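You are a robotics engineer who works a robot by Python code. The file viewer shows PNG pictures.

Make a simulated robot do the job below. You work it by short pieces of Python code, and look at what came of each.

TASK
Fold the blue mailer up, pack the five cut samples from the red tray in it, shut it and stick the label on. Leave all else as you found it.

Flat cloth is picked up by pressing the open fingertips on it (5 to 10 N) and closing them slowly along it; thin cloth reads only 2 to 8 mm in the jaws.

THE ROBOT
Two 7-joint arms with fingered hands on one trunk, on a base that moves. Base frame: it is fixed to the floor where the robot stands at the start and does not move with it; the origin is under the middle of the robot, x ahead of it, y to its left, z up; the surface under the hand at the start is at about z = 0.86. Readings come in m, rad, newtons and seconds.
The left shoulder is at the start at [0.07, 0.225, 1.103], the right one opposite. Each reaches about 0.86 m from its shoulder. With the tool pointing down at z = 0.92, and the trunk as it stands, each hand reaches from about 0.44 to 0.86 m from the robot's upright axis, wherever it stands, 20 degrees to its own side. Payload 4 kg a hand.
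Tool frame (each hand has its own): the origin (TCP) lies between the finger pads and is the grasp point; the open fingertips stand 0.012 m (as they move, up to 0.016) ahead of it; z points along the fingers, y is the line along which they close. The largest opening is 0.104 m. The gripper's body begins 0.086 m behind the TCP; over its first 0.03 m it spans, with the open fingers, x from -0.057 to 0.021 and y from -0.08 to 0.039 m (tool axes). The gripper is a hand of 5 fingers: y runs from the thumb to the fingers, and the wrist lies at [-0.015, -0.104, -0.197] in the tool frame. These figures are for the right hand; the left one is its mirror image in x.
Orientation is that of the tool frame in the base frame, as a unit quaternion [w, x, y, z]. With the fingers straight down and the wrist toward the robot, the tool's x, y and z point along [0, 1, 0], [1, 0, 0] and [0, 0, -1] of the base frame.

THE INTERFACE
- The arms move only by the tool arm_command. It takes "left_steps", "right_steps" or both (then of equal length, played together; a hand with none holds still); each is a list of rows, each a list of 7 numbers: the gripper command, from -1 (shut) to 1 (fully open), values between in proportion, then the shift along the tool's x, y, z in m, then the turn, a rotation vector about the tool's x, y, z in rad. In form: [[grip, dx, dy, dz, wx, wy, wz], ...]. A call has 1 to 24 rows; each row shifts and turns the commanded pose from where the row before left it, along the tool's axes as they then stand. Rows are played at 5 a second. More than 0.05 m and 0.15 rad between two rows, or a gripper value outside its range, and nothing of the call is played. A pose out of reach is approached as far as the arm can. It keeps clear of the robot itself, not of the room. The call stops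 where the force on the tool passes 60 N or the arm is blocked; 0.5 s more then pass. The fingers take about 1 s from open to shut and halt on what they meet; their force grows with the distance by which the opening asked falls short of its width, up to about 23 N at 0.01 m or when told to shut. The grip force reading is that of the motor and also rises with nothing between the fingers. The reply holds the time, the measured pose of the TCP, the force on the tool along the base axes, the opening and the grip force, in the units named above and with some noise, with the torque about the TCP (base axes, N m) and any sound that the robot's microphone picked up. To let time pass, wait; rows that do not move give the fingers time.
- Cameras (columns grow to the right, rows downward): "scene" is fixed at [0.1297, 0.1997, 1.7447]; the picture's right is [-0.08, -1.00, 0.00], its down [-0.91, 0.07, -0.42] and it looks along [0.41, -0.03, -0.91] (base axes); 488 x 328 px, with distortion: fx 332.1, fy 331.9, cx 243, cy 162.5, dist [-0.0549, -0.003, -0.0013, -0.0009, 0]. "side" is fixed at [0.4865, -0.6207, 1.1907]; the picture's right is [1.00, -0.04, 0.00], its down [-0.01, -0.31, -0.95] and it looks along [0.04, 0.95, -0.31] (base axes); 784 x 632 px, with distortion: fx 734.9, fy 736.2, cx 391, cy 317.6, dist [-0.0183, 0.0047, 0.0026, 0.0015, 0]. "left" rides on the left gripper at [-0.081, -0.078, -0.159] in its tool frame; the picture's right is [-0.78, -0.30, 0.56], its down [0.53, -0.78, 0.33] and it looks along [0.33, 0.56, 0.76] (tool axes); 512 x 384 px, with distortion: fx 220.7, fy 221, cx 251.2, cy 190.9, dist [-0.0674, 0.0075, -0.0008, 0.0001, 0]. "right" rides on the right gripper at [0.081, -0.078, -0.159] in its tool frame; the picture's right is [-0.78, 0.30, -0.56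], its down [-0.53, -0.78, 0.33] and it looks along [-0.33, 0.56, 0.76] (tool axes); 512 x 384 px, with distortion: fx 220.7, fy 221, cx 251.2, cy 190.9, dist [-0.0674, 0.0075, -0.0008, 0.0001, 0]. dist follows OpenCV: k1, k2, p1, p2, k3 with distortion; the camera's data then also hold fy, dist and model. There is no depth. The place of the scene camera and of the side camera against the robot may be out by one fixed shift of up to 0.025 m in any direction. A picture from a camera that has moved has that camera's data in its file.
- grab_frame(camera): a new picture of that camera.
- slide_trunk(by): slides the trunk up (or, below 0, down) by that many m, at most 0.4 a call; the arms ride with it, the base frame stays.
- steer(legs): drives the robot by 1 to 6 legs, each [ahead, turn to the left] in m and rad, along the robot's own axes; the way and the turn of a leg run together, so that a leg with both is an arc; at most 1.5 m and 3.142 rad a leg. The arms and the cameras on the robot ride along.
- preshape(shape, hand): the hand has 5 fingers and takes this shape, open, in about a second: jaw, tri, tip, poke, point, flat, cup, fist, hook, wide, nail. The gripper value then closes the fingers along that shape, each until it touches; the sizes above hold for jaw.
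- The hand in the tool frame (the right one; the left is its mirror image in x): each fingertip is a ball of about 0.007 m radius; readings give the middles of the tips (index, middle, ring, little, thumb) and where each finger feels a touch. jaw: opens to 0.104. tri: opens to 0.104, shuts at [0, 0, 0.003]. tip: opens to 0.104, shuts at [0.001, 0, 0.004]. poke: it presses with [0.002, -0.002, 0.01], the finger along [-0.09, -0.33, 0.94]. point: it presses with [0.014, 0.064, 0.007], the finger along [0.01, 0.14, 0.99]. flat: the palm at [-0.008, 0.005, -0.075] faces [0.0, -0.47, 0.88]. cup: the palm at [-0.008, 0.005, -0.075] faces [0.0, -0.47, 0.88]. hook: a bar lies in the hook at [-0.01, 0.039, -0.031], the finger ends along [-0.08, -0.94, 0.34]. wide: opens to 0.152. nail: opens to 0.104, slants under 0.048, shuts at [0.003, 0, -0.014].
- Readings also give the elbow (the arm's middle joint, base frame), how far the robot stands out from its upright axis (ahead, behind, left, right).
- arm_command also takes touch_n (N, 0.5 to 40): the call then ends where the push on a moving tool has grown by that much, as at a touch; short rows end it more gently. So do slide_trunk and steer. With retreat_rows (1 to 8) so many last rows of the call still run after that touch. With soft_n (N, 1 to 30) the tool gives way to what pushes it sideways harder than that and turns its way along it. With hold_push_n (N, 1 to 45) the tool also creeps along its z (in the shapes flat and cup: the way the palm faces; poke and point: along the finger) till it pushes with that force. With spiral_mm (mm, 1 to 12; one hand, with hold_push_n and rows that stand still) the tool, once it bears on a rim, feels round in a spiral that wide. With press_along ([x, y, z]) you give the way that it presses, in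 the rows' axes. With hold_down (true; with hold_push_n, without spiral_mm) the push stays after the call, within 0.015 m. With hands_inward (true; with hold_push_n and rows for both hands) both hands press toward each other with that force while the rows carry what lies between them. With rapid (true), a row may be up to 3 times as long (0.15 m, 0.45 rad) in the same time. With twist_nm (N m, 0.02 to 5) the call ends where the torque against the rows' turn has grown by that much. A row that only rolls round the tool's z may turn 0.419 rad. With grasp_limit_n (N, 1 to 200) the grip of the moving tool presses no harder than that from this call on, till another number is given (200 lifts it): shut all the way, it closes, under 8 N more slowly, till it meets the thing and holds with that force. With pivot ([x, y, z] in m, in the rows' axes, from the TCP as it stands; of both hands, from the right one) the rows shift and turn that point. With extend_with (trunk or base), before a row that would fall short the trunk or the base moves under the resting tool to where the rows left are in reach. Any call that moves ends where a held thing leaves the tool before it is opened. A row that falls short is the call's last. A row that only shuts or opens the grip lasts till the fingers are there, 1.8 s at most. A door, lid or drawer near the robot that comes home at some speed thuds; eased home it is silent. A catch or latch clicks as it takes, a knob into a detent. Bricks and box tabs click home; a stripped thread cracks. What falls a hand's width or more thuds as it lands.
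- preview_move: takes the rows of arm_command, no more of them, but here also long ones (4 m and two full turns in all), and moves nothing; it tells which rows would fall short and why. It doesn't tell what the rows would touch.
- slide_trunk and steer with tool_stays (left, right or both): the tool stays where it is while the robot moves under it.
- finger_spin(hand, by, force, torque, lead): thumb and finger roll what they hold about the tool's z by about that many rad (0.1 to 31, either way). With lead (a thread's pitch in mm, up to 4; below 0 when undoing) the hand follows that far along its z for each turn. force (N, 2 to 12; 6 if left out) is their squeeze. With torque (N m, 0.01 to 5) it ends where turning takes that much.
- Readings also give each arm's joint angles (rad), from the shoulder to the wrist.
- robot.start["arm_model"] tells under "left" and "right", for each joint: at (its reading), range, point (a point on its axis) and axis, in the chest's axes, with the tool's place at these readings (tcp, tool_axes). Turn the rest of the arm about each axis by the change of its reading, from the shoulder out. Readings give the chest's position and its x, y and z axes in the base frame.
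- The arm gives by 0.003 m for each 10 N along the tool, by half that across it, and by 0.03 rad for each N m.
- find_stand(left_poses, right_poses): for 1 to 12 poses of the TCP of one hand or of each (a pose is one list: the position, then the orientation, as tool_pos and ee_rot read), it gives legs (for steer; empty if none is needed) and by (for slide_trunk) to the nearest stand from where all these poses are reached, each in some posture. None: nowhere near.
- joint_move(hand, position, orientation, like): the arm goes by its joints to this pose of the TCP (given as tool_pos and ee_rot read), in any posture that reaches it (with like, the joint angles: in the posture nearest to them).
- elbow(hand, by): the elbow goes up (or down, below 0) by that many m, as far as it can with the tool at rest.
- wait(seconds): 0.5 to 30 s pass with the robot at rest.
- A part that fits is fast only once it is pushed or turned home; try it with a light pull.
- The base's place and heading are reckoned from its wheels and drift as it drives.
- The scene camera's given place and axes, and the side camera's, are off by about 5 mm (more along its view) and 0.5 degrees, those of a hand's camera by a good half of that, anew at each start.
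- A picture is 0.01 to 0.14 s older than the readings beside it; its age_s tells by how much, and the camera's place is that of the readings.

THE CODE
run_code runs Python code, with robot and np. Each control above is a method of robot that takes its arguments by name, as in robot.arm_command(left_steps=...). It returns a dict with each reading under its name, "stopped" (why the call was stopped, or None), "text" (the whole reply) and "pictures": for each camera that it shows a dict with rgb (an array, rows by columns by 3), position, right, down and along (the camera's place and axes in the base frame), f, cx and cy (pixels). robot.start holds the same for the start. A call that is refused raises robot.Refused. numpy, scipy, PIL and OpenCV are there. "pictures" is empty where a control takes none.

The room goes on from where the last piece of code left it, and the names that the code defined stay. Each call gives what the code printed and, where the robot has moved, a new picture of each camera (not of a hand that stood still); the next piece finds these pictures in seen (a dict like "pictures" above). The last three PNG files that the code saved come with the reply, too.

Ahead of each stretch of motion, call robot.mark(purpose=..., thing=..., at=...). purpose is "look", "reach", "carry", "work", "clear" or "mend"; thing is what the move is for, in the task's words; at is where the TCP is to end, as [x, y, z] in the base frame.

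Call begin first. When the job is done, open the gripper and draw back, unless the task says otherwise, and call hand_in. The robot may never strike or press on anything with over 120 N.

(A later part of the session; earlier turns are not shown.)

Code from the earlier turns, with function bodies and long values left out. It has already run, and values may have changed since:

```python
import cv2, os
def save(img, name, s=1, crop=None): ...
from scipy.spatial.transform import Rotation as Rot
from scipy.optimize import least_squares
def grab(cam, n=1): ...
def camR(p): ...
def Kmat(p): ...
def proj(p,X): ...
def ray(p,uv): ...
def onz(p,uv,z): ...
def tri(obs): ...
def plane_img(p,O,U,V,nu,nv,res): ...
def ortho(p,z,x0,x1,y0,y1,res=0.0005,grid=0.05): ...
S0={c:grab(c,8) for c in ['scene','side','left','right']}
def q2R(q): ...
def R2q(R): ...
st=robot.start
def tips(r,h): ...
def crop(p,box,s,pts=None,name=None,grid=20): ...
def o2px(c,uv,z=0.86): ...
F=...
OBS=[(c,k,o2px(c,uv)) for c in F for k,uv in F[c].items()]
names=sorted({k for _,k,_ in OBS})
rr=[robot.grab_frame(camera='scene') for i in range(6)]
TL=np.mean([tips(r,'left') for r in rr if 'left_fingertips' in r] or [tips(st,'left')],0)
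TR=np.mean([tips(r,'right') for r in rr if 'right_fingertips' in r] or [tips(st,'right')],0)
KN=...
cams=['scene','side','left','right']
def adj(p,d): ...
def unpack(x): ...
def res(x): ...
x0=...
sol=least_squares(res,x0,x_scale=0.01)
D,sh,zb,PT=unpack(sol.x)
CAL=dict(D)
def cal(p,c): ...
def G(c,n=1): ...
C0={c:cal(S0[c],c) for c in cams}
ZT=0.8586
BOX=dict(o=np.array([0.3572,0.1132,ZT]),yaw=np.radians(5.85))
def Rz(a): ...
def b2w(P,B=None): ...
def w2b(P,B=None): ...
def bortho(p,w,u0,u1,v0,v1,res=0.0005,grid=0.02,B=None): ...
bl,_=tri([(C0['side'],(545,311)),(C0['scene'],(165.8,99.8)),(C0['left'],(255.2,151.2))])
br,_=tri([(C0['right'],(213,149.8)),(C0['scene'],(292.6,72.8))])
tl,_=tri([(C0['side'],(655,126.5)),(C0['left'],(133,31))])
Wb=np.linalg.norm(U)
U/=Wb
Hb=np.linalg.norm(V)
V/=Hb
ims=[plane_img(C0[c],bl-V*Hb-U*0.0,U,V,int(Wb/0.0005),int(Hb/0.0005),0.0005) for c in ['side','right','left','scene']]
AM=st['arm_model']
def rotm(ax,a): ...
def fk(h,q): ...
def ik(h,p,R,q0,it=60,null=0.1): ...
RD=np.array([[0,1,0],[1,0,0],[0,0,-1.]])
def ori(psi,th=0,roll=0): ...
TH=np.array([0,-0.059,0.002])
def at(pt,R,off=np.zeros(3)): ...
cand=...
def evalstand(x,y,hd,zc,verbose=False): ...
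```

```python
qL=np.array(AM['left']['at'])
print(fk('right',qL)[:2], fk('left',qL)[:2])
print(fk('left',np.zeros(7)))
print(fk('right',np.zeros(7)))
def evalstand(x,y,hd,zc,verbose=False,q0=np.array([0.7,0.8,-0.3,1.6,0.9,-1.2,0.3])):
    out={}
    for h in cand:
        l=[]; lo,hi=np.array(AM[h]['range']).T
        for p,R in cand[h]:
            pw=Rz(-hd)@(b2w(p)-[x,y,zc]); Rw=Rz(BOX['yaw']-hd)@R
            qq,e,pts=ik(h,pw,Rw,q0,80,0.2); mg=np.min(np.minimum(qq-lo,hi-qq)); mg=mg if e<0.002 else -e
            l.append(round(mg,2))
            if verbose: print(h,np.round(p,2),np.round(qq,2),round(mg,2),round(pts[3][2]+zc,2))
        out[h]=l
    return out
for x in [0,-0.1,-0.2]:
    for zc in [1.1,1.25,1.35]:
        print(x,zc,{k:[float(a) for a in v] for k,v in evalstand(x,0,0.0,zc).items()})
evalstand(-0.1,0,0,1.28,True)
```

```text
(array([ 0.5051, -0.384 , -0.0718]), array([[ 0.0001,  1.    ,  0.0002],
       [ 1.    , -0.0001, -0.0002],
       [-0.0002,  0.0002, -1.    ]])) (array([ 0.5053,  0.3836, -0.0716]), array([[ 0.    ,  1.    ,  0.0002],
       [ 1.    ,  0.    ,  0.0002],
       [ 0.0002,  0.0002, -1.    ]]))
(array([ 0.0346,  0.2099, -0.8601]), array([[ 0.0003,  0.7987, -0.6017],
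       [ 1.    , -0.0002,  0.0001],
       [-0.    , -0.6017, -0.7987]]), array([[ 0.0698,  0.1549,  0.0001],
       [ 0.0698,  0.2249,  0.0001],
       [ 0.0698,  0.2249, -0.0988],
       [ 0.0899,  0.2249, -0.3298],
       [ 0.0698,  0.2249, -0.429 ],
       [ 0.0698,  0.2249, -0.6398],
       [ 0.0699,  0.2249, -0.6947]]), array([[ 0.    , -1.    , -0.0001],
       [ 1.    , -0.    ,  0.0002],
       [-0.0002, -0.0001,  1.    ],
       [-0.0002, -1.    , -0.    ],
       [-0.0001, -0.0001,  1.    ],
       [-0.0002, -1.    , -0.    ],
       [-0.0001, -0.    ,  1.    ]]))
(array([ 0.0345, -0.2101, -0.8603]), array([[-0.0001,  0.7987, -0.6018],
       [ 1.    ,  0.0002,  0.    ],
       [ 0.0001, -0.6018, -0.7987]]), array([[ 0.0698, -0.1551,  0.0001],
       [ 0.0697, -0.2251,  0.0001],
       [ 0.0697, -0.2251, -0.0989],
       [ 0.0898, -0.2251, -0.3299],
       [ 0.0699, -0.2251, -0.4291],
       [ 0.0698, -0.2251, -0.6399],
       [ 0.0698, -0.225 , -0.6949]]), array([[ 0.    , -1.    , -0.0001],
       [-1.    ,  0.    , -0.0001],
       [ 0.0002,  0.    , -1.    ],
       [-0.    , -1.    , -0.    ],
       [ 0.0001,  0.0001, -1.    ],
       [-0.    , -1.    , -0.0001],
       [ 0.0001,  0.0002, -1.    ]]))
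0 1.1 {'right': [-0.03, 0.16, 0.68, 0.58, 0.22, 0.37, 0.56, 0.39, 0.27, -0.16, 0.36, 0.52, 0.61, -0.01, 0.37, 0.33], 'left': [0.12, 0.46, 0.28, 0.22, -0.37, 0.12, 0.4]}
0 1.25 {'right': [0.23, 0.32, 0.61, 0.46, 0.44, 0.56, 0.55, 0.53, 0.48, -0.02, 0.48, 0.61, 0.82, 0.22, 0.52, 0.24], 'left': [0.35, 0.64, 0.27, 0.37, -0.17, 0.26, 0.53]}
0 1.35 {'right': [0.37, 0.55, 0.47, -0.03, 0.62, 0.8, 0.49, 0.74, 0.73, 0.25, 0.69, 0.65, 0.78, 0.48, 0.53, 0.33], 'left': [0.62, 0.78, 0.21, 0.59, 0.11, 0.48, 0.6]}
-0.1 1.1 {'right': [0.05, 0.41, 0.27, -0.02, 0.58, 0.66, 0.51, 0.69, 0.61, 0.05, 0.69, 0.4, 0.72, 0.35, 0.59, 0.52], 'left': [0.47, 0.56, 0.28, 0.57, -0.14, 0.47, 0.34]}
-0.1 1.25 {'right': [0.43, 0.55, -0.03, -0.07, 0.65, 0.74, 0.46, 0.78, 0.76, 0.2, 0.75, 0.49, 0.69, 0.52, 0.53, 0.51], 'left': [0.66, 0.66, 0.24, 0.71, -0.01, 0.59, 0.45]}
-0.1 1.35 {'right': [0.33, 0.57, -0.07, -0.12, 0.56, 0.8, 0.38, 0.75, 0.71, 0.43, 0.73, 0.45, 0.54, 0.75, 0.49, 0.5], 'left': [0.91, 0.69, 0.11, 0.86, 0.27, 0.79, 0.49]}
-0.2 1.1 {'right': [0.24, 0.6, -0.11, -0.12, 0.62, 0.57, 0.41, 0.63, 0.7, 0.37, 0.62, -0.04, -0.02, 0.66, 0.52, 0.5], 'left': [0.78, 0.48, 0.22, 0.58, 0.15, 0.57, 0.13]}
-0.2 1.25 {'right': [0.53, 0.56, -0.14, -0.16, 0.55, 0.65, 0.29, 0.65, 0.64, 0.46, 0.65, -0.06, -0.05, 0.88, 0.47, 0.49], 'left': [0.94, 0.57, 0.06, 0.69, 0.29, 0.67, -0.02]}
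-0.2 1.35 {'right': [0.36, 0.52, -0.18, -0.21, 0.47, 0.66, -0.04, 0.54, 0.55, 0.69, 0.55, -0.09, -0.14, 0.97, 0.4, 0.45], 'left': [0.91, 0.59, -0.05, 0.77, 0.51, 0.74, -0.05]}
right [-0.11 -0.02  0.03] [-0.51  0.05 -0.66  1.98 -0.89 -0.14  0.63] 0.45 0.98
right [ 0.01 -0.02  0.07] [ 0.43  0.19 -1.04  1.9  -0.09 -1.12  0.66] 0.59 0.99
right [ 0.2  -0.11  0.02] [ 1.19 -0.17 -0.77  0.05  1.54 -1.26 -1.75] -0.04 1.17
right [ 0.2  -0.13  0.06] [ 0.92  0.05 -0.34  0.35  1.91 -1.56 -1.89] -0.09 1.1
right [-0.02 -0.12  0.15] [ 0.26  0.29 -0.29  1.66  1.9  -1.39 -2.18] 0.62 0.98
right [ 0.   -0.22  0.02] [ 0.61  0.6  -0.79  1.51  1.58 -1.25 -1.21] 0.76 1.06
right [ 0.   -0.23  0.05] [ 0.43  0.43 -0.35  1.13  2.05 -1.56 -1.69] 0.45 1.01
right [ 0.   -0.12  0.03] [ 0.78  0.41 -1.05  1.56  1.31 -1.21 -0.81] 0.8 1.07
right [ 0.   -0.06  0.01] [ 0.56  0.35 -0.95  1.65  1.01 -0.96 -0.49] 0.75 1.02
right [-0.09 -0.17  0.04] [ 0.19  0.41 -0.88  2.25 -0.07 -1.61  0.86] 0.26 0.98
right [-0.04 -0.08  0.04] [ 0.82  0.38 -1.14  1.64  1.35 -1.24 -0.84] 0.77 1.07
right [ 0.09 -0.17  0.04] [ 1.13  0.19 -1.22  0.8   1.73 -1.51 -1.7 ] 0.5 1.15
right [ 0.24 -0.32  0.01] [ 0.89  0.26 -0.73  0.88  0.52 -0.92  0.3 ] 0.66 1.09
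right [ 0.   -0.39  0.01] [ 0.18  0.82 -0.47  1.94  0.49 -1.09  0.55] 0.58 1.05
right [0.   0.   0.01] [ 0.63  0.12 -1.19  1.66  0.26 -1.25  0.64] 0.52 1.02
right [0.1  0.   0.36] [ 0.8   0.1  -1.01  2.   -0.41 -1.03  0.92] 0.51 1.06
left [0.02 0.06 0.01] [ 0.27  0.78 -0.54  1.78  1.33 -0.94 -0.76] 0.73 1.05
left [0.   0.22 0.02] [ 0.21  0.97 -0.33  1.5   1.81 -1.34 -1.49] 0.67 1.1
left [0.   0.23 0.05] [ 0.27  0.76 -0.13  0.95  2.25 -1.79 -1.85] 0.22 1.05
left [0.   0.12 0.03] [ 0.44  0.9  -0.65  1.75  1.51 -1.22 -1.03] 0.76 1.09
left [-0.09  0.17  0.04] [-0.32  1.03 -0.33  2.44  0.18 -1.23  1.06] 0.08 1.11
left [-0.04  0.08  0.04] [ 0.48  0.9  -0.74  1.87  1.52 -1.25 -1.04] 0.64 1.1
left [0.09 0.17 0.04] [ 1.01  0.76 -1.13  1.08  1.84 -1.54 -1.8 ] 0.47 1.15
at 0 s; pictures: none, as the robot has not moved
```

```python
lib = r'''
import numpy as np, cv2
from scipy.spatial.transform import Rotation as Rot
TK=0.0028
JO=np.array([[0.006,0.059,0.003],[-0.011,0.059,0.004],[-0.028,0.06,0],[-0.043,0.057,-0.019],[0,-0.059,0.002]])
JS=np.array([[0.006,0.007,0.004],[-0.011,0.007,0.004],[-0.027,0.008,0],[-0.042,0.01,-0.012],[0,-0.007,0.003]])
BASES=np.array([[0.012,0.032,-0.082],[-0.008,0.033,-0.084],[-0.027,0.031,-0.085],[-0.046,0.028,-0.086],[0.004,-0.026,-0.099]])
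LINKS=[(0.048,0.025,0.017),(0.052,0.028,0.018),(0.049,0.027,0.017),(0.040,0.020,0.015),(0.047,0.037,0.023)]
def jawtips(o): a=o/0.104; return JS*(1-a)+JO*a
def chain(b,t,L,sg):
    d=t-b; D=np.linalg.norm(d); e=d/D; n=np.cross([1.,0,0],e); n/=np.linalg.norm(n); n*=sg
    fs=np.linspace(0,1.9,96); k=0.7 if sg>0 else 0.9
    X=L[0]+L[1]*np.cos(fs)+L[2]*np.cos(fs*(1+k)); Y=L[1]*np.sin(fs)+L[2]*np.sin(fs*(1+k))
    f=np.interp(-D,-np.hypot(X,Y),fs); a0=-np.arctan2(np.interp(f,fs,Y),np.interp(f,fs,X))
    p1=b+L[0]*(np.cos(a0)*e+np.sin(a0)*n); p2=p1+L[1]*(np.cos(a0+f)*e+np.sin(a0+f)*n)
    return [b,p1,p2,t]
def hand_spheres(h,tp):
    "spheres (tool frame) for fingertips tp given as for the right hand; returns centres, radii, tags"
    C=[];Rr=[];T=[]
    def seg(a,b,r0,r1,tag,n):
        for s in np.linspace(0,1,n): C.append(np.asarray(a)*(1-s)+np.asarray(b)*s); Rr.append(r0*(1-s)+r1*s); T.append(tag)
    for i,nm in enumerate(['index','middle','ring','little','thumb']):
        c=chain(BASES[i],np.asarray(tp[i],float),LINKS[i],1 if i<4 else -1)
        if i<4: seg(c[0],c[1],.0095,.009,nm+'1',7); seg(c[1],c[2],.009,.008,nm+'2',6); seg(c[2],c[3],.0075,.007,nm+'3',7)
        else: seg(c[0],c[1],.014,.011,nm+'1',7); seg(c[1],c[2],.009,.0085,nm+'2',9); seg(c[2],c[3],.008,.007,nm+'3',9)
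    for x in [0.008,-0.008,-0.025,-0.042]:
        seg([x*0.7-0.005,-0.035,-0.119],[x,0.025,-0.088],.019,.013,'palm',6)
    for a in np.linspace(0,2*np.pi,12,endpoint=False):
        for s in [0.055,0.075]:
            C.append(np.array([-0.015,-0.104,-0.197])+s*np.array([0,.602,.7985])+0.027*(np.cos(a)*np.array([1,0,0])+np.sin(a)*np.array([0,.7985,-.602]))); Rr.append(.013); T.append('flange')
    C.append(np.array([-0.015,-0.104,-0.197])); Rr.append(.047); T.append('wrist')
    C.append(np.array([0.085,-0.083,-0.166])); Rr.append(.021); T.append('cam')
    seg([0.02,-0.07,-0.155],[0.075,-0.08,-0.165],.007,.007,'cam',5)
    C=np.array(C)
    if h=='left': C[:,0]*=-1
    return C,np.array(Rr),np.array(T)
def _rot(ax,deg): return Rot.from_rotvec(np.radians(deg)*np.asarray(ax,float)).as_matrix()
def _mir(P): return [(u,-v) for u,v in P]
_ear=[(80,115),(147,115),(145,162),(132,187),(84,187),(80,183)]
_flap=[(151,107),(292,107),(271,171),(213,171),(185,153),(166,136),(155,120)]
PAN={'base':(None,None,None,[(-77,-118),(77,-118),(77,118),(-77,118)]),
 'front':('base',(-77,0),(0,1),[(-150,-115),(-77,-115),(-77,115),(-150,115)]),
 'back':('base',(77,0),(0,-1),[(77,-115),(150,-115),(150,115),(77,115)]),
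 'lid':('back',(150,0),(0,-1),[(150,-107),(299,-107),(299,107),(150,107)]),
 'tuck':('lid',(299,0),(0,-1),[(299,-101.5),(348,-101.5),(361,-96),(366,-84),(366,84),(361,96),(348,101.5),(299,101.5)]),
 'flapL':('lid',(0,107),(1,0),_flap),'flapR':('lid',(0,-107),(-1,0),_mir(_flap)),
 'earBL':('back',(0,115),(1,0),_ear),'earBR':('back',(0,-115),(-1,0),_mir(_ear)),
 'earFL':('front',(0,115),(1,0),[(-u,v) for u,v in _ear]),'earFR':('front',(0,-115),(-1,0),[(-u,-v) for u,v in _ear])}
for s,n in [(1,'L'),(-1,'R')]:
    PAN['out'+n]=('base',(0,118*s),(s,0),[(-77,118*s),(77,118*s),(77,192*s),(-77,192*s)])
    PAN['top'+n]=('out'+n,(0,192*s),(s,0),[(-74,192*s),(74,192*s),(73,199*s),(-73,199*s)])
    PAN['in'+n]=('top'+n,(0,199*s),(s,0),[(-73,199*s),(73,199*s),(70,268.5*s),(-70,268.5*s)])
def frames(A):
    "pose of each panel (flat coordinates -> box frame); the mid-plane of the board is at TK/2"
    Fm={}
    for k,(par,p,ax,poly) in PAN.items():
        if par is None: Fm[k]=(np.eye(3),np.zeros(3)); continue
        R0,t0=Fm[par]; R=_rot([ax[0],ax[1],0],A.get(k,0)); p=np.array([p[0]/1e3,p[1]/1e3,TK/2])
        Fm[k]=(R0@R,t0+R0@(p-R@p))
    return Fm
def ppoint(A,k,u,v,n=0):
    R,t=frames(A)[k]; return R@np.array([u/1e3,v/1e3,TK/2+n])+t
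def polys(A):
    Fm=frames(A); return {k:np.c_[np.array(PAN[k][3])/1e3,np.full(len(PAN[k][3]),TK/2)]@Fm[k][0].T+Fm[k][1] for k in PAN}
def pdist(Fm,k,C):
    R,t=Fm[k]; L=(C-t)@R; P=np.array(PAN[k][3])/1e3; Q=np.roll(P,-1,0); E=Q-P
    d=L[:,None,:2]-P[None]; cr=E[None,:,0]*d[:,:,1]-E[None,:,1]*d[:,:,0]
    ins=(cr>=0).all(1)|(cr<=0).all(1)
    s=np.clip((d*E).sum(2)/(E*E).sum(1),0,1); dd=np.linalg.norm(d-s[:,:,None]*E,axis=2).min(1); dd[ins]=0
    n=L[:,2]-TK/2; hh=np.abs(n)-TK/2
    return np.where(ins,hh,np.hypot(dd,np.maximum(hh,0))),L
'''
open('lib.py','w').write(lib); exec(lib)
def rtips(r,h):
    t=np.array(r[h+'_fingertips']); 
    if h=='left': t=t*[-1,1,1]
    return t
def draw_hand(im,p,h,pos,R,tp,s=1,x0=0,y0=0,col=(0,255,0)):
    C,Rr,T=hand_spheres(h,tp); W=C@R.T+pos; uv=proj(p,W); dep=(W-p['position'])@p['along']
    m=np.zeros(im.shape[:2],np.uint8)
    for (u,v),r,d in zip(uv,Rr,dep):
        if d>0.02 and u>-5000: cv2.circle(m,(int((u-x0+.5)*s),int((v-y0+.5)*s)),int(r/d*p['f']*s),255,-1)
    cs,_=cv2.findContours(m,cv2.RETR_LIST,cv2.CHAIN_APPROX_NONE); cv2.drawContours(im,cs,-1,col,1)
def draw_box(im,p,A,s=1,x0=0,y0=0,B=None,col=(255,255,0),only=None):
    for k,Pp in polys(A).items():
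        if only and k not in only: continue
        Q=np.vstack([Pp,Pp[:1]]); Q=np.vstack([np.linspace(Q[i],Q[i+1],5) for i in range(len(Pp))])
        uv=proj(p,b2w(Q,B))
        for a,b in zip(uv[:-1],uv[1:]):
            if min(a.min(),b.min())>-3000: cv2.line(im,tuple(np.round(((a-[x0,y0]+.5)*s-.5)*8).astype(int)),tuple(np.round(((b-[x0,y0]+.5)*s-.5)*8).astype(int)),col,1,cv2.LINE_AA,3)
for c,s,n in [('side',2,'a'),('scene',3,'b'),('right',2,'c')]:
    p=C0[c]; im=crop(p,(0,0,p['rgb'].shape[1],p['rgb'].shape[0]),s,grid=0)
    for h in ['left','right']: draw_hand(im,p,h,np.array(st[h+'_tool_pos']),q2R(st[h+'_ee_rot']),rtips(st,h),s)
    draw_box(im,p,{},s); save(im,n+'.png')
```

```text
at 0 s; pictures: a.png, b.png, c.png
```

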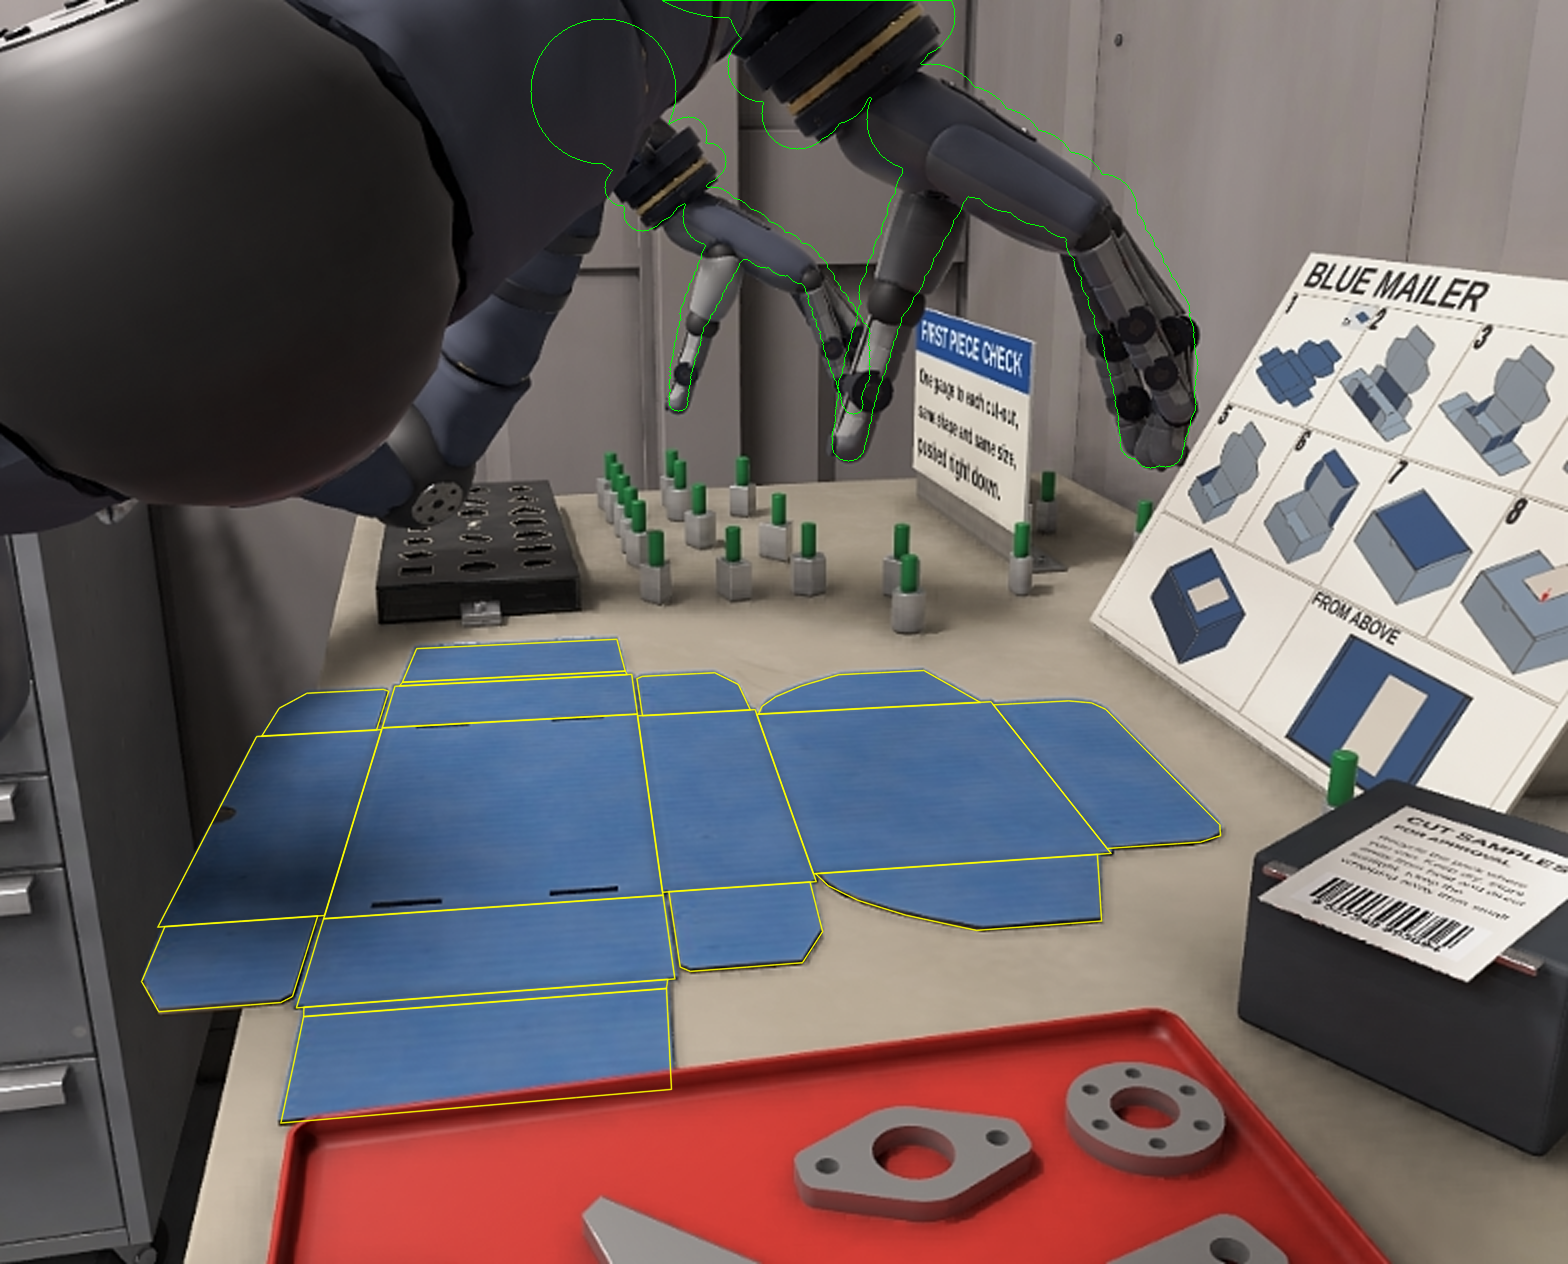

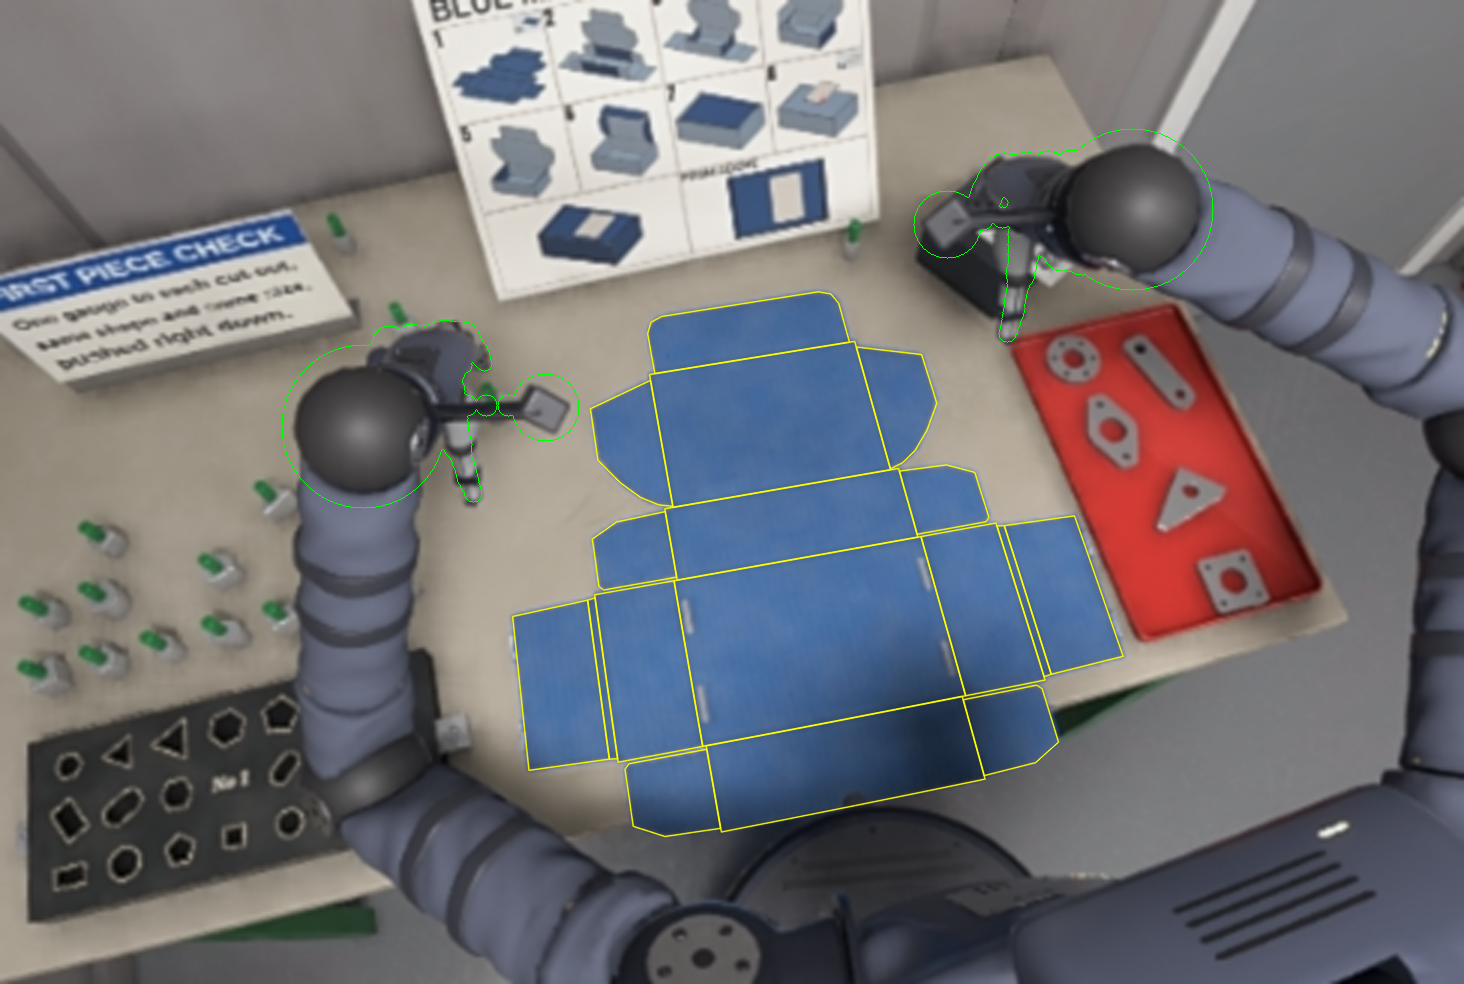

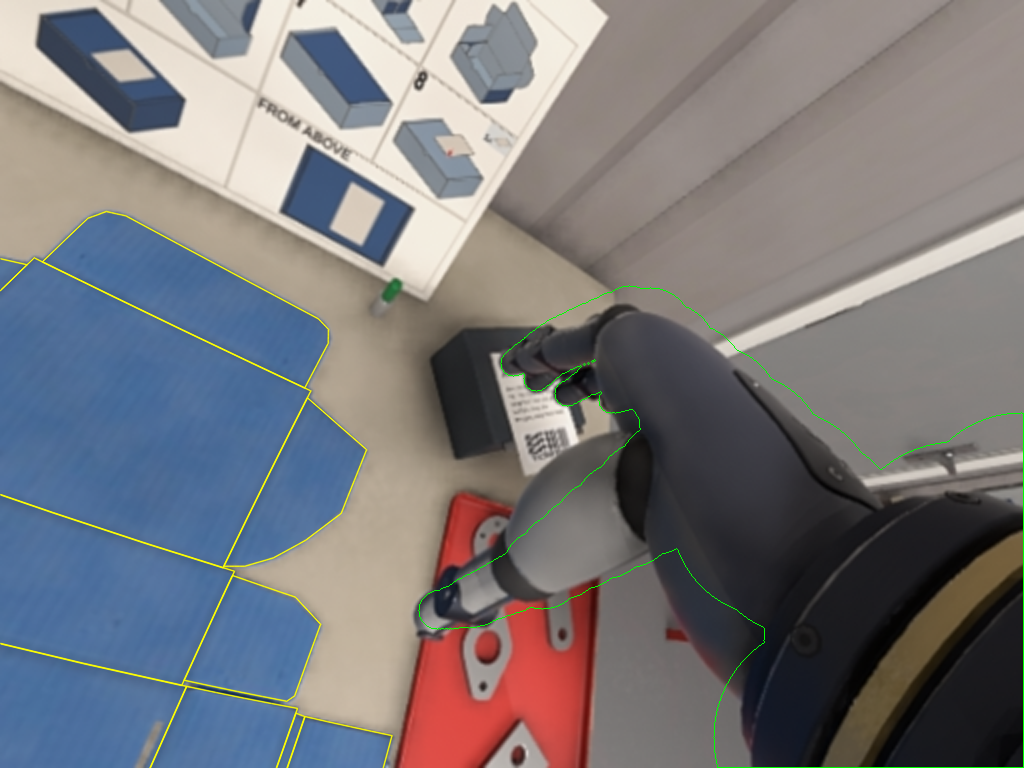

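```python
from scipy.spatial.transform import Slerp
from scipy.interpolate import PchipInterpolator
from scipy.spatial.transform import RotationSpline
BASES[4]=[0.007,-0.024,-0.099]; LINKS[4]=(0.047,0.037,0.0228)
LAST=dict(st)
CMD={h:(np.array(st[h+'_tool_pos']),q2R(st[h+'_ee_rot'])) for h in ['left','right']}
GRIP={'left':1.0,'right':1.0}
def g_of(o): return float(np.clip(2*o/0.104-1,-1,1))
def o_of(g): return (g+1)/2*0.104
def meas(h,r=None): r=r or LAST; return np.array(r[h+'_tool_pos']),q2R(r[h+'_ee_rot'])
def sync(*hs):
    for h in hs: CMD[h]=meas(h)
def toB(pR): return w2b(pR[0]),Rz(-BOX['yaw'])@pR[1]
def toW(pR): return b2w(pR[0]),Rz(BOX['yaw'])@pR[1]
def tipoff(h,i,o):
    t=jawtips(o)[i].copy()
    if h=='left': t[0]*=-1
    return t
def K(h,pt,R,o,i=4):
    "key: fingertip i (None: TCP) at pt, box frame"
    off=np.zeros(3) if i is None else tipoff(h,i,o)
    return (np.asarray(pt,float)-R@off,R,o)
def cur(h): p,R=toB(CMD[h]); return (p,R,o_of(GRIP[h]))
def path(keys,dp=0.03,da=0.12,n=None,ease=True,do=0.02):
    "smooth path through keys (first one is the start); returns the poses after each row"
    P=np.array([k[0] for k in keys]); Rs=Rot.from_matrix(np.array([k[1] for k in keys])); O=np.array([k[2] for k in keys])
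    L=np.maximum.reduce([np.linalg.norm(np.diff(P,axis=0),axis=1)/dp,(Rs[:-1].inv()*Rs[1:]).magnitude()/da,np.abs(np.diff(O))/do,np.full(len(O)-1,1e-3)])
    s=np.r_[0,np.cumsum(L)]
    Q=Rs.as_quat()
    for i in range(1,len(Q)):
        if Q[i]@Q[i-1]<0: Q[i]*=-1
    f=PchipInterpolator(s,np.c_[P,Q,O])
    if n is None: n=int(np.ceil(s[-1]+(1 if ease else 0)))
    w=np.ones(n)
    if ease and n>3: w[0]=0.5; w[-1]=0.5
    X=f(np.cumsum(w)/w.sum()*s[-1])
    return [(x[:3],Rot.from_quat(x[3:7]).as_matrix(),x[7]) for x in X]
def rows_of(h,poses):
    p,R,_=cur(h); rows=[]
    for p2,R2,o in poses:
        rows.append([g_of(o)]+list(map(float,R.T@(p2-p)))+list(map(float,Rot.from_matrix(R.T@R2).as_rotvec()))); p,R=p2,R2
    return rows
def show(r=None,hs=('left','right')):
    r=r or LAST
    print('t',r.get('time_s'),'stopped:',r['stopped'])
    for h in hs:
        p,R=toB(meas(h,r)); pc,Rc,_=cur(h)
        print(h,'tcp',np.round(p*1e3,1),'err',np.round((p-pc)*1e3,1),'rot err %.3f'%Rot.from_matrix(R@Rc.T).magnitude(),'F',np.round(Rz(-BOX['yaw'])@r[h+'_contact_force'],1),'open',r[h+'_opening'],'ff',r[h+'_finger_force'],
          '\n    thumb',np.round(w2b(tips(r,h)[4])*1e3,1),'index',np.round(w2b(tips(r,h)[0])*1e3,1),'q',np.round(r[h+'_joint angles'],2),'elbow',np.round(r[h+'_elbow'],2))
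    known=('time_s','left_tool','left_ee','left_contact','left_ft','left_open','left_finger','left_shape','left_joint','left_elbow','right_tool','right_ee','right_contact','right_ft','right_open','right_finger','right_shape','right_joint','right_elbow','trunk travel','robot x','stands out','chest ')
    for l in r['text'].split('\n'):
        if not l.startswith(known): print('   |',l)
def upd(r):
    global LAST
    LAST=r; return r
def go(left=None,right=None,quiet=False,**kw):
    PL={'left':left,'right':right}; n=max(len(v) for v in PL.values() if v)
    for h in PL:
        if PL[h]: PL[h]=list(PL[h])+[PL[h][-1]]*(n-len(PL[h]))
    for i in range(0,n,24):
        a={h+'_steps':rows_of(h,PL[h][i:i+24]) for h in PL if PL[h]}
        r=upd(robot.arm_command(**a,**kw))
        for h in PL:
            if PL[h]:
                e=PL[h][i:i+24][-1]; CMD[h]=toW(e[:2]); GRIP[h]=g_of(e[2])
        if r['stopped'] or 'hold_push_n' in kw or 'soft_n' in kw:
            sync(*[h for h in PL if PL[h]])
            if r['stopped']: break
    if not quiet: show(r,[h for h in PL if PL[h]])
    return r
def prev(left=None,right=None):
    a={h+'_steps':rows_of(h,v[:24]) for h,v in (('left',left),('right',right)) if v}
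    print(robot.preview_move(**a)['text'])
def mark(purpose,thing,key): robot.mark(purpose=purpose,thing=thing,at=[float(x) for x in b2w(key[0])])
def wsph(h,key,tp=None):
    C,Rr,T=hand_spheres(h,jawtips(key[2]) if tp is None else tp); return C@key[1].T+key[0],Rr,T
OBST={}
def clear(h,key,A,other=None,top=4,tp=None):
    C,Rr,T=wsph(h,key,tp); Fm=frames(A); out=[]
    for k in PAN:
        d=pdist(Fm,k,C)[0]-Rr
        for grp in (np.char.endswith(T,'3'),~np.char.endswith(T,'3')):
            i=np.argmin(np.where(grp,d,9)); out.append((d[i],k,T[i]))
    W=b2w(C); e=(W[:,0]-0.246)*0.986+(W[:,1]-0.102)*0.166
    d=np.where(e>0,C[:,2],np.hypot(e,np.maximum(C[:,2],0)))-Rr; i=np.argmin(d); out.append((d[i],'table',T[i]))
    for nm,fn in OBST.items():
        d=fn(W)-Rr; i=np.argmin(d); out.append((d[i],nm,T[i]))
    if other is not None:
        C2,R2,T2=wsph('left' if h=='right' else 'right',other); d=np.linalg.norm(C[:,None]-C2[None],axis=2)-Rr[:,None]-R2[None]; i,j=np.unravel_index(d.argmin(),d.shape); out.append((d[i,j],'other:'+T2[j],T[i]))
    out.sort(key=lambda a:a[0]); return ' '.join('%s/%s %.0f'%(k,t,d*1e3) for d,k,t in out[:top])
def boxobs(c,half,yaw):
    c=np.array(c); half=np.array(half); R=Rz(yaw)
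    def f(W):
        q=np.abs((W-c)@R)-half; return np.linalg.norm(np.maximum(q,0),axis=1)+np.minimum(q.max(1),0)
    return f
# surroundings
for nm,o in dict(tray_fl=[(C0['side'],(578,505)),(C0['scene'],(337.5,113.8)),(C0['right'],(228.5,247))],tray_nl=[(C0['side'],(146,560.5)),(C0['scene'],(379.5,213))],
   gauge1=[(C0['side'],(454.5,278.5)),(C0['left'],(266,194))],gauge2=[(C0['side'],(672,377)),(C0['right'],(198,142))],disp_c=[(C0['side'],(620,507)),(C0['right'],(228,229))],
   lab_c=[(C0['side'],(630,449)),(C0['right'],(262,237))],lab_c2=[(C0['side'],(702,403)),(C0['right'],(245,176.5))]).items():
    X,e=tri(o); print(nm,X,w2b(X),e)
print(w2b(onz(C0['side'],[(120,504),(95,625),(163,331),(178,260),(189,312),(290,305)],ZT)))
print(onz(C0['side'],[(120,504),(95,625),(163,331),(178,260)],ZT))
cand={'right':[at([-.145,-.06,-.03],ori(35,40,-15),tipoff('right',4,.07)),at([-.035,-.06,.05],ori(35,25),tipoff('right',4,.07)),at([.2,-.165,.007],ori(55,10),TH),at([.2,-.165,.007],ori(55,55),TH),
   at([.02,-.15,.12],ori(70,40),TH),at([0,-.28,.007],ori(90,10),TH),at([0,-.27,.007],ori(90,50),TH),at([0,-.115,.03],ori(90,0)),at([0,-.06,0.01],ori(70,10)),
   at([-.09,-.17,.04],ori(30,20)),at([-.04,-.08,.04],ori(100,0)),at([.09,-.17,.04],ori(100,20)),at([.24,-.32,.01],ori(0,0)),at([0,-.39,.01],ori(0,0)),at([0,0,.01],ori(30,0)),at([.1,0,.36],ori(20,60))],
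 'left':[at([0.02,.06,0.01],ori(-70,10)),at([0,.28,.007],ori(-90,10),TH),at([0,.27,.007],ori(-90,50),TH),at([0,.115,.03],ori(-90,0)),at([-.09,.17,.04],ori(-30,20)),at([-.04,.08,.04],ori(-100,0)),at([.09,.17,.04],ori(-100,20))]}
for x,hd,zc in [(-.12,.1,1.26),(-.12,.0,1.26),(-.1,.15,1.26),(-.1,.1,1.3)]:
    print(x,hd,zc,{k:[float(a) for a in v] for k,v in evalstand(x,0,hd,zc).items()})
_=evalstand(-.11,0,.1,1.27,True)
```

```text
tray_fl [ 0.6428 -0.1219  0.8726] [ 0.2601 -0.263   0.014 ] [0.001  0.0005 0.0011]
tray_nl [ 0.3249 -0.1754  0.8709] [-0.0616 -0.2838  0.0123] [0.0006 0.0006]
gauge1 [0.6098 0.4006 0.9136] [0.2806 0.2602 0.055 ] [0. 0.]
gauge2 [0.7722 0.0267 0.9148] [ 0.4041 -0.1283  0.0562] [0.0002 0.0002]
disp_c [ 0.6793 -0.1113  0.8626] [ 0.2975 -0.2562  0.004 ] [0.0002 0.0002]
lab_c [ 0.6669 -0.1478  0.9339] [ 0.2815 -0.2913  0.0753] [0.0005 0.0005]
lab_c2 [ 0.7531 -0.0751  0.9351] [ 0.3747 -0.2277  0.0765] [0.0001 0.0001]
[[-0.0998 -0.1873  0.    ]
 [-0.0875 -0.3297  0.    ]
 [-0.1288  0.2505  0.    ]
 [-0.1619  0.6718  0.    ]
 [-0.1032  0.3331  0.    ]
 [ 0.0456  0.3458  0.    ]]
[[ 0.277  -0.0833  0.8586]
 [ 0.3038 -0.2237  0.8586]
 [ 0.2036  0.3492  0.8586]
 [ 0.1276  0.765   0.8586]]
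-0.12 0.1 1.26 {'right': [0.47, 0.46, 0.53, 0.48, 0.7, 0.75, 0.45, 0.79, 0.8, 0.17, 0.76, 0.55, 0.78, 0.54, 0.61, 0.48], 'left': [0.84, 0.62, 0.2, 0.73, 0.23, 0.71, 0.39]}
-0.12 0.0 1.26 {'right': [0.51, 0.53, -0.0, 0.38, 0.79, 0.73, 0.44, 0.78, 0.74, 0.23, 0.75, 0.53, 0.63, 0.6, 0.52, 0.51], 'left': [0.76, 0.65, 0.21, 0.76, 0.19, 0.68, 0.42]}
-0.1 0.15 1.26 {'right': [0.43, 0.37, 0.67, 0.54, 0.58, 0.79, 0.47, 0.77, 0.69, 0.1, 0.7, 0.59, 0.89, 0.44, 0.66, 0.38], 'left': [0.8, 0.63, 0.22, 0.73, 0.21, 0.71, 0.41]}
-0.1 0.1 1.3 {'right': [0.53, 0.49, 0.54, 0.46, 0.69, 0.8, 0.44, 0.83, 0.83, 0.24, 0.79, 0.59, 0.78, 0.56, 0.6, 0.45], 'left': [0.85, 0.66, 0.18, 0.78, 0.3, 0.75, 0.42]}
right [-0.12 -0.04 -0.  ] [-0.45  0.22 -0.67  2.02 -0.75 -0.24  0.38] 0.49 0.97
right [-0.   -0.04  0.07] [ 0.25  0.36 -0.83  2.06  0.06 -0.92  0.43] 0.45 0.97
right [ 0.23 -0.12  0.02] [ 0.97  0.15 -0.77  0.7   1.29 -0.87 -0.88] 0.55 1.1
right [ 0.22 -0.14  0.06] [ 0.63  0.08 -0.04  0.77  1.81 -1.01 -1.8 ] 0.48 1.02
right [ 0.04 -0.11  0.16] [ 0.39  0.54 -0.45  1.84  1.59 -0.88 -0.87] 0.68 1.01
right [ 0.   -0.22  0.02] [ 0.53  0.71 -0.69  1.58  1.6  -1.24 -1.18] 0.77 1.06
right [ 0.   -0.23  0.05] [ 0.34  0.5  -0.22  1.21  2.06 -1.55 -1.65] 0.45 1.0
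right [ 0.   -0.12  0.03] [ 0.74  0.52 -0.97  1.64  1.32 -1.21 -0.77] 0.8 1.06
right [ 0.   -0.06  0.01] [ 0.52  0.44 -0.87  1.72  1.   -0.97 -0.45] 0.79 1.01
right [-0.09 -0.17  0.04] [-0.19  0.67 -0.55  2.34  0.09 -0.82  0.42] 0.17 1.01
right [-0.04 -0.08  0.04] [ 0.79  0.49 -1.07  1.71  1.36 -1.24 -0.8 ] 0.77 1.07
right [ 0.09 -0.17  0.04] [ 0.85  0.41 -0.77  0.96  1.79 -1.44 -1.54] 0.57 1.08
right [ 0.24 -0.32  0.01] [ 0.83  0.39 -0.65  1.    0.52 -0.98  0.32] 0.79 1.07
right [ 0.   -0.39  0.01] [ 0.05  0.93 -0.35  1.99  0.52 -1.06  0.63] 0.52 1.07
right [0.   0.   0.01] [ 0.61  0.21 -1.1   1.74  0.26 -1.29  0.66] 0.61 1.01
right [0.1  0.   0.36] [ 0.76  0.16 -0.9   2.06 -0.38 -1.06  0.85] 0.46 1.04
left [0.02 0.06 0.01] [ 0.43  0.66 -0.65  1.69  1.32 -1.01 -0.78] 0.82 1.03
left [0.   0.22 0.02] [ 0.48  0.88 -0.56  1.41  1.79 -1.37 -1.47] 0.64 1.09
left [0.   0.23 0.05] [ 0.48  0.69 -0.31  0.85  2.23 -1.8  -1.84] 0.21 1.05
left [0.   0.12 0.03] [ 0.64  0.78 -0.81  1.65  1.51 -1.26 -1.04] 0.74 1.08
left [-0.09  0.17  0.04] [-0.54  0.95 -0.07  2.28  0.6  -0.48  0.16] 0.24 1.09
left [-0.04  0.08  0.04] [ 0.67  0.79 -0.9   1.77  1.54 -1.29 -1.05] 0.72 1.09
left [0.09 0.17 0.04] [ 0.91  0.57 -0.8   0.77  1.92 -1.6  -1.77] 0.4 1.11
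at 0 s; pictures: none, as the robot has not moved
```

```python
ya=np.radians(9.5)
OBST['tray']=boxobs(np.r_[np.array([0.4838,-0.1487])+0.095*np.array([np.sin(ya),-np.cos(ya)]),ZT+0.007],[0.166,0.098,0.008],ya)
OBST['gauge1']=boxobs([0.6098,0.4006,ZT+0.028],[0.012,0.012,0.029],0)
OBST['gauge2']=boxobs([0.7722,0.0267,ZT+0.028],[0.012,0.012,0.029],0)
OBST['block']=boxobs(np.r_[b2w([-0.03,0.335+0.15,0])[:2],ZT+0.014],[0.08,0.15,0.015],ya)
OBST['pins']=boxobs(np.r_[b2w([0.19,0.36+0.2,0])[:2],ZT+0.028],[0.13,0.2,0.029],ya)
OBST['disp']=boxobs([0.755,-0.118,ZT+0.04],[0.06,0.055,0.04],np.radians(40))
def touch(h,R,o,A,k,u,v,side=-1,i=4,pen=0.0,tags=None,ks=None):
    "key with fingertip i over the flat point (u,v) of panel k, on that side, the digit just touching"
    nm=['index','middle','ring','little','thumb'][i]; Fm=frames(A); n=Fm[k][0][:,2]*side; p0=ppoint(A,k,u,v)
    key=K(h,p0,R,o,i); C,Rr,T=wsph(h,key); m=np.char.startswith(T,nm) if tags is None else np.isin(T,tags)
    for d in np.arange(0.07,0.0,-0.00025):
        if min((pdist(Fm,kk,C[m]+n*d)[0]-Rr[m]).min() for kk in (ks or [k]))<-pen: break
    return (key[0]+n*d,R,o)
def tipof(h,key,i=4): return key[0]+key[1]@tipoff(h,i,key[2])
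HOLD=K('left',[0.015,0.04,TK+0.007],ori(-70,5),0.006)
print('hold',clear('left',HOLD,{'front':135},top=6))
FK=[]
for phi,th,rho in [(0,42,68),(15,42,66),(30,41,64),(50,39,62),(70,36,61),(90,33,60),(105,31,60),(120,29,60),(135,27,60)]:
    k=touch('right',ori(35,th,-15),0.07,{'front':phi},'front',-77-rho,-60); FK.append(k)
    print(phi,np.round(tipof('right',k)*1e3,1),clear('right',k,{'front':phi},HOLD,5))
```

```text
hold base/thumb3 -0 table/thumb3 3 base/middle2 12 front/thumb1 18 back/little3 22 back/ring2 28
0 [-145.   -60.   -12.3] front/thumb3 -0 front/thumb2 5 table/thumb3 30 base/middle3 38 earFR/thumb2 42
15 [-143.7  -60.     7.4] front/thumb3 -0 front/thumb2 5 table/thumb3 30 earFR/thumb2 43 earFR/thumb3 43
30 [-137.2  -60.    25.2] front/thumb3 -0 front/thumb2 6 table/thumb3 32 earFR/thumb2 43 earFR/thumb3 43
50 [-123.2  -60.    43.6] front/thumb3 -0 front/thumb2 7 table/thumb3 39 earFR/thumb2 43 earFR/thumb3 44
70 [-105.6  -60.    55.9] front/thumb3 -0 front/thumb2 11 earFR/thumb2 45 earFR/thumb3 45 table/thumb3 49
90 [-85.2 -60.   61.4] front/thumb3 -0 front/thumb2 15 other:index1/middle3 32 earFR/thumb2 47 earFR/thumb3 47
105 [-69.4 -60.   61.5] front/thumb3 -0 other:index1/middle3 17 front/thumb2 18 earFR/thumb3 48 earFR/thumb2 48
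120 [-54.1 -60.   57.5] front/thumb3 -0 other:index1/index3 4 front/thumb2 20 base/thumb3 48 earFR/thumb3 48
135 [-40.4 -60.   49.7] other:index1/index2 -8 front/thumb3 -0 front/thumb2 21 base/thumb3 40 table/thumb3 43
at 0 s; pictures: none, as the robot has not moved
```

```python
HOLD=K('left',[0.015,0.06,TK+0.007],ori(-70,5),0.006)
mark('reach','blue mailer',HOLD)
r=upd(robot.slide_trunk(by=0.185)); print(r['stopped'])
r=upd(robot.steer(legs=[[-0.11,0.1]])); sync('left','right'); print(r['text'])
```

```text
None
time_s: 4.4
left_tool_pos: [0.3519, 0.4274, 1.2188]
left_ee_rot: [0.001, 0.67, 0.742, 0.001]
left_contact_force: [0.0, 1.4, 0.5]
left_ft_torque: [-0.01, -0.02, 0.03]
left_opening: 0.1037
left_finger_force: 0.1
left_shape: jaw
left_fingertips: [[-0.006, 0.0591, 0.0038], [0.0106, 0.0586, 0.0036], [0.0278, 0.0594, 0.0003], [0.043, 0.0569, -0.0188], [-0.0004, -0.0592, 0.0016]]
left_joint angles: [0.831, 0.855, -0.019, 1.944, 0.944, -1.974, 0.318]
left_elbow: [0.0867, 0.4914, 1.153]
right_tool_pos: [0.4725, 0.0132, 1.2695]
right_ee_rot: [0.001, 0.67, 0.742, 0.002]
right_contact_force: [-0.4, -0.3, 0.1]
right_ft_torque: [-0.02, -0.07, -0.04]
right_opening: 0.104
right_finger_force: 0.1
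right_shape: jaw
right_fingertips: [[0.0054, 0.0574, 0.0035], [-0.01, 0.0587, 0.0042], [-0.0282, 0.059, -0.0003], [-0.0426, 0.057, -0.0187], [0.0003, -0.059, 0.0022]]
right_joint angles: [1.777, 0.375, -1.295, 1.588, -1.979, 1.674, -2.007]
right_elbow: [0.3002, -0.2932, 1.3599]
trunk travel left (down, up): [-0.783, 0.157]
robot x, y, heading: [-0.1083, -0.0072, 0.099]
stands out: [0.656, 0.27, 0.551, 0.399]
chest position: [-0.1119, -0.0044, 1.2868]
chest axes: [[0.995, 0.1002, 0.0033], [-0.1002, 0.995, -0.0005], [-0.0034, 0.0002, 1.0]]
at 4 s; pictures: scene, right, left, side
```

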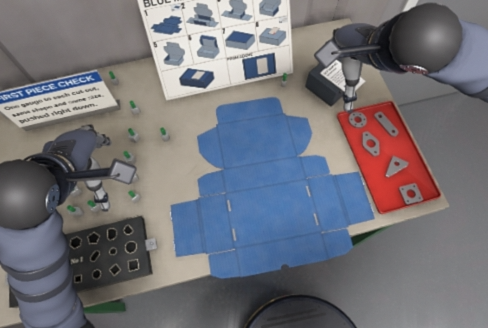

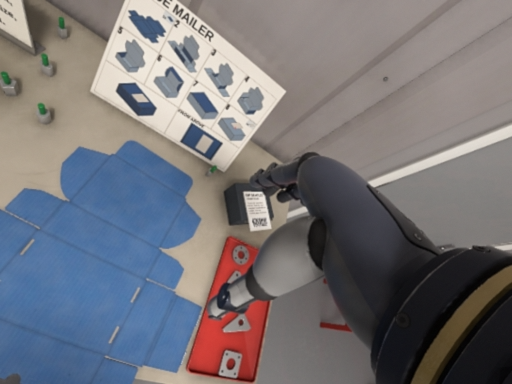

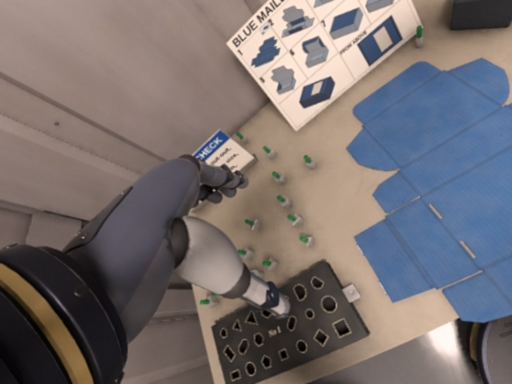

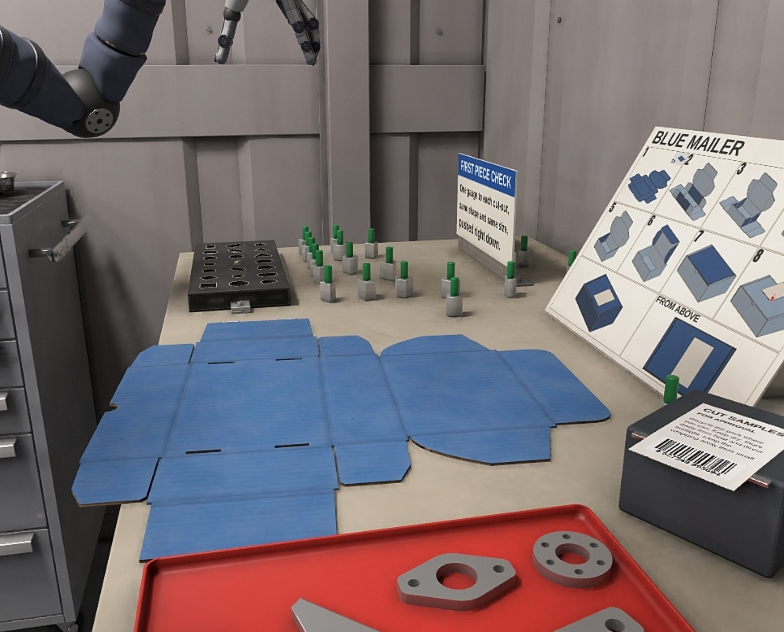

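```python
def over(c,A,s=None,box=None,n=3,hands=(),name=None,p=None,B=None,grid=0,only=None):
    p=p or G(c,n); box=box or (0,0,p['rgb'].shape[1],p['rgb'].shape[0]); s=s or {'side':1.6,'scene':2.5}.get(c,2.2)
    im=crop(p,box,s,grid=grid)
    if A is not None: draw_box(im,p,A,s,box[0],box[1],B,only=only)
    for h in hands: draw_hand(im,p,h,*meas(h),rtips(LAST,h),s,box[0],box[1])
    if name: save(im,name)
    return im
S1={c:grab(c,6) for c in cams}
def blueness(rgb):
    a=rgb.astype(float); return (a[...,2]-a[...,0])/(a.sum(2)/3+8)
from scipy.ndimage import map_coordinates
OUT=[('tuck',(366,-80),(366,80)),('tuck',(305,101.5),(345,101.5)),('tuck',(305,-101.5),(345,-101.5)),('flapL',(216,171),(268,171)),('flapR',(216,-171),(268,-171)),('flapL',(290,113),(273,166)),('flapR',(290,-113),(273,-166)),
     ('earBL',(88,187),(128,187)),('earBR',(88,-187),(128,-187)),('earFL',(-88,187),(-128,187)),('inL',(73,203),(70,265)),('inR',(73,-203),(70,-265)),('inL',(-73,203),(-70,265)),('inR',(-73,-203),(-70,-265)),('inL',(-20,268.5),(20,268.5)),('inR',(-20,-268.5),(20,-268.5))]
def edge_obs(p,A,edges,B=None,rng=5,n=6):
    bl=blueness(p['rgb']); obs=[]
    for k,a,b in edges:
        cen=np.mean(PAN[k][3],0)
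        for t in np.linspace(0,1,n):
            q=np.array(a)*(1-t)+np.array(b)*t; d=(np.array(b)-np.array(a))*0.01
            X=ppoint(A,k,*q,0.0005); uv,uv2,uc=proj(p,b2w([X,ppoint(A,k,*(q+d),0.0005),ppoint(A,k,*cen,0.0005)],B))
            if not(8<uv[0]<bl.shape[1]-8 and 8<uv[1]<bl.shape[0]-8): continue
            e=uv2-uv; nn=np.array([e[1],-e[0]])/np.linalg.norm(e); nn*=-np.sign(nn@(uc-uv))
            s=np.linspace(-rng,rng,rng*8+1); v=map_coordinates(bl,[uv[1]+s*nn[1],uv[0]+s*nn[0]],order=1)
            hi,lo=v[:4].mean(),v[-4:].mean()
            if hi<0.25 or lo>0.05: continue
            m=(hi+lo)/2; j=np.argmax(v<m); s0=s[j-1]+(s[j]-s[j-1])*(v[j-1]-m)/(v[j-1]-v[j])
            obs.append((k,q,uv+s0*nn,nn))
    return obs
def fitpose(ps,A,edges,B0,rng=5):
    B=dict(B0)
    for it in range(2):
        O=[(p,edge_obs(p,A,edges,B,rng)) for p in ps]
        def mk(x): return dict(o=B['o']+[x[0],x[1],0],yaw=B['yaw']+x[2])
        def rs(x): return np.array([(proj(p,b2w(ppoint(A,k,*q,0.0005),mk(x)))[0]-uv)@nn for p,ob in O for k,q,uv,nn in ob])
        s=least_squares(rs,np.zeros(3),loss='soft_l1',f_scale=0.5); B=mk(s.x)
    return B,len(s.fun),np.std(s.fun)
for tag,S in [('start',S0),('now',S1)]:
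    for c in cams:
        B,n,sd=fitpose([cal(S[c],c)],{},OUT,BOX); print(tag,c,np.round((B['o']-BOX['o'])*1e3,1),round(np.degrees(B['yaw']-BOX['yaw']),2),n,round(sd,2))
over('left',{},p=cal(S1['left'],'left'),name='a.png'); _=over('right',{},p=cal(S1['right'],'right'),name='b.png')
```

```text
start scene [-0.2 -0.7  0. ] -0.0 96 0.56
start side [0.1 1.4 0. ] -0.02 91 0.65
start left [ 0.4 -1.3  0. ] 0.08 46 0.44
start right [ 0.1 -0.1  0. ] -0.06 42 0.33
now scene [-0.2 -0.7  0. ] -0.0 96 0.56
now side [0.2 1.6 0. ] -0.0 91 0.65
now left [-0.9 -0.5  0. ] -0.09 72 0.24
now right [2.4 1.8 0. ] -0.2 71 0.42
at 4 s; pictures: a.png, b.png
```

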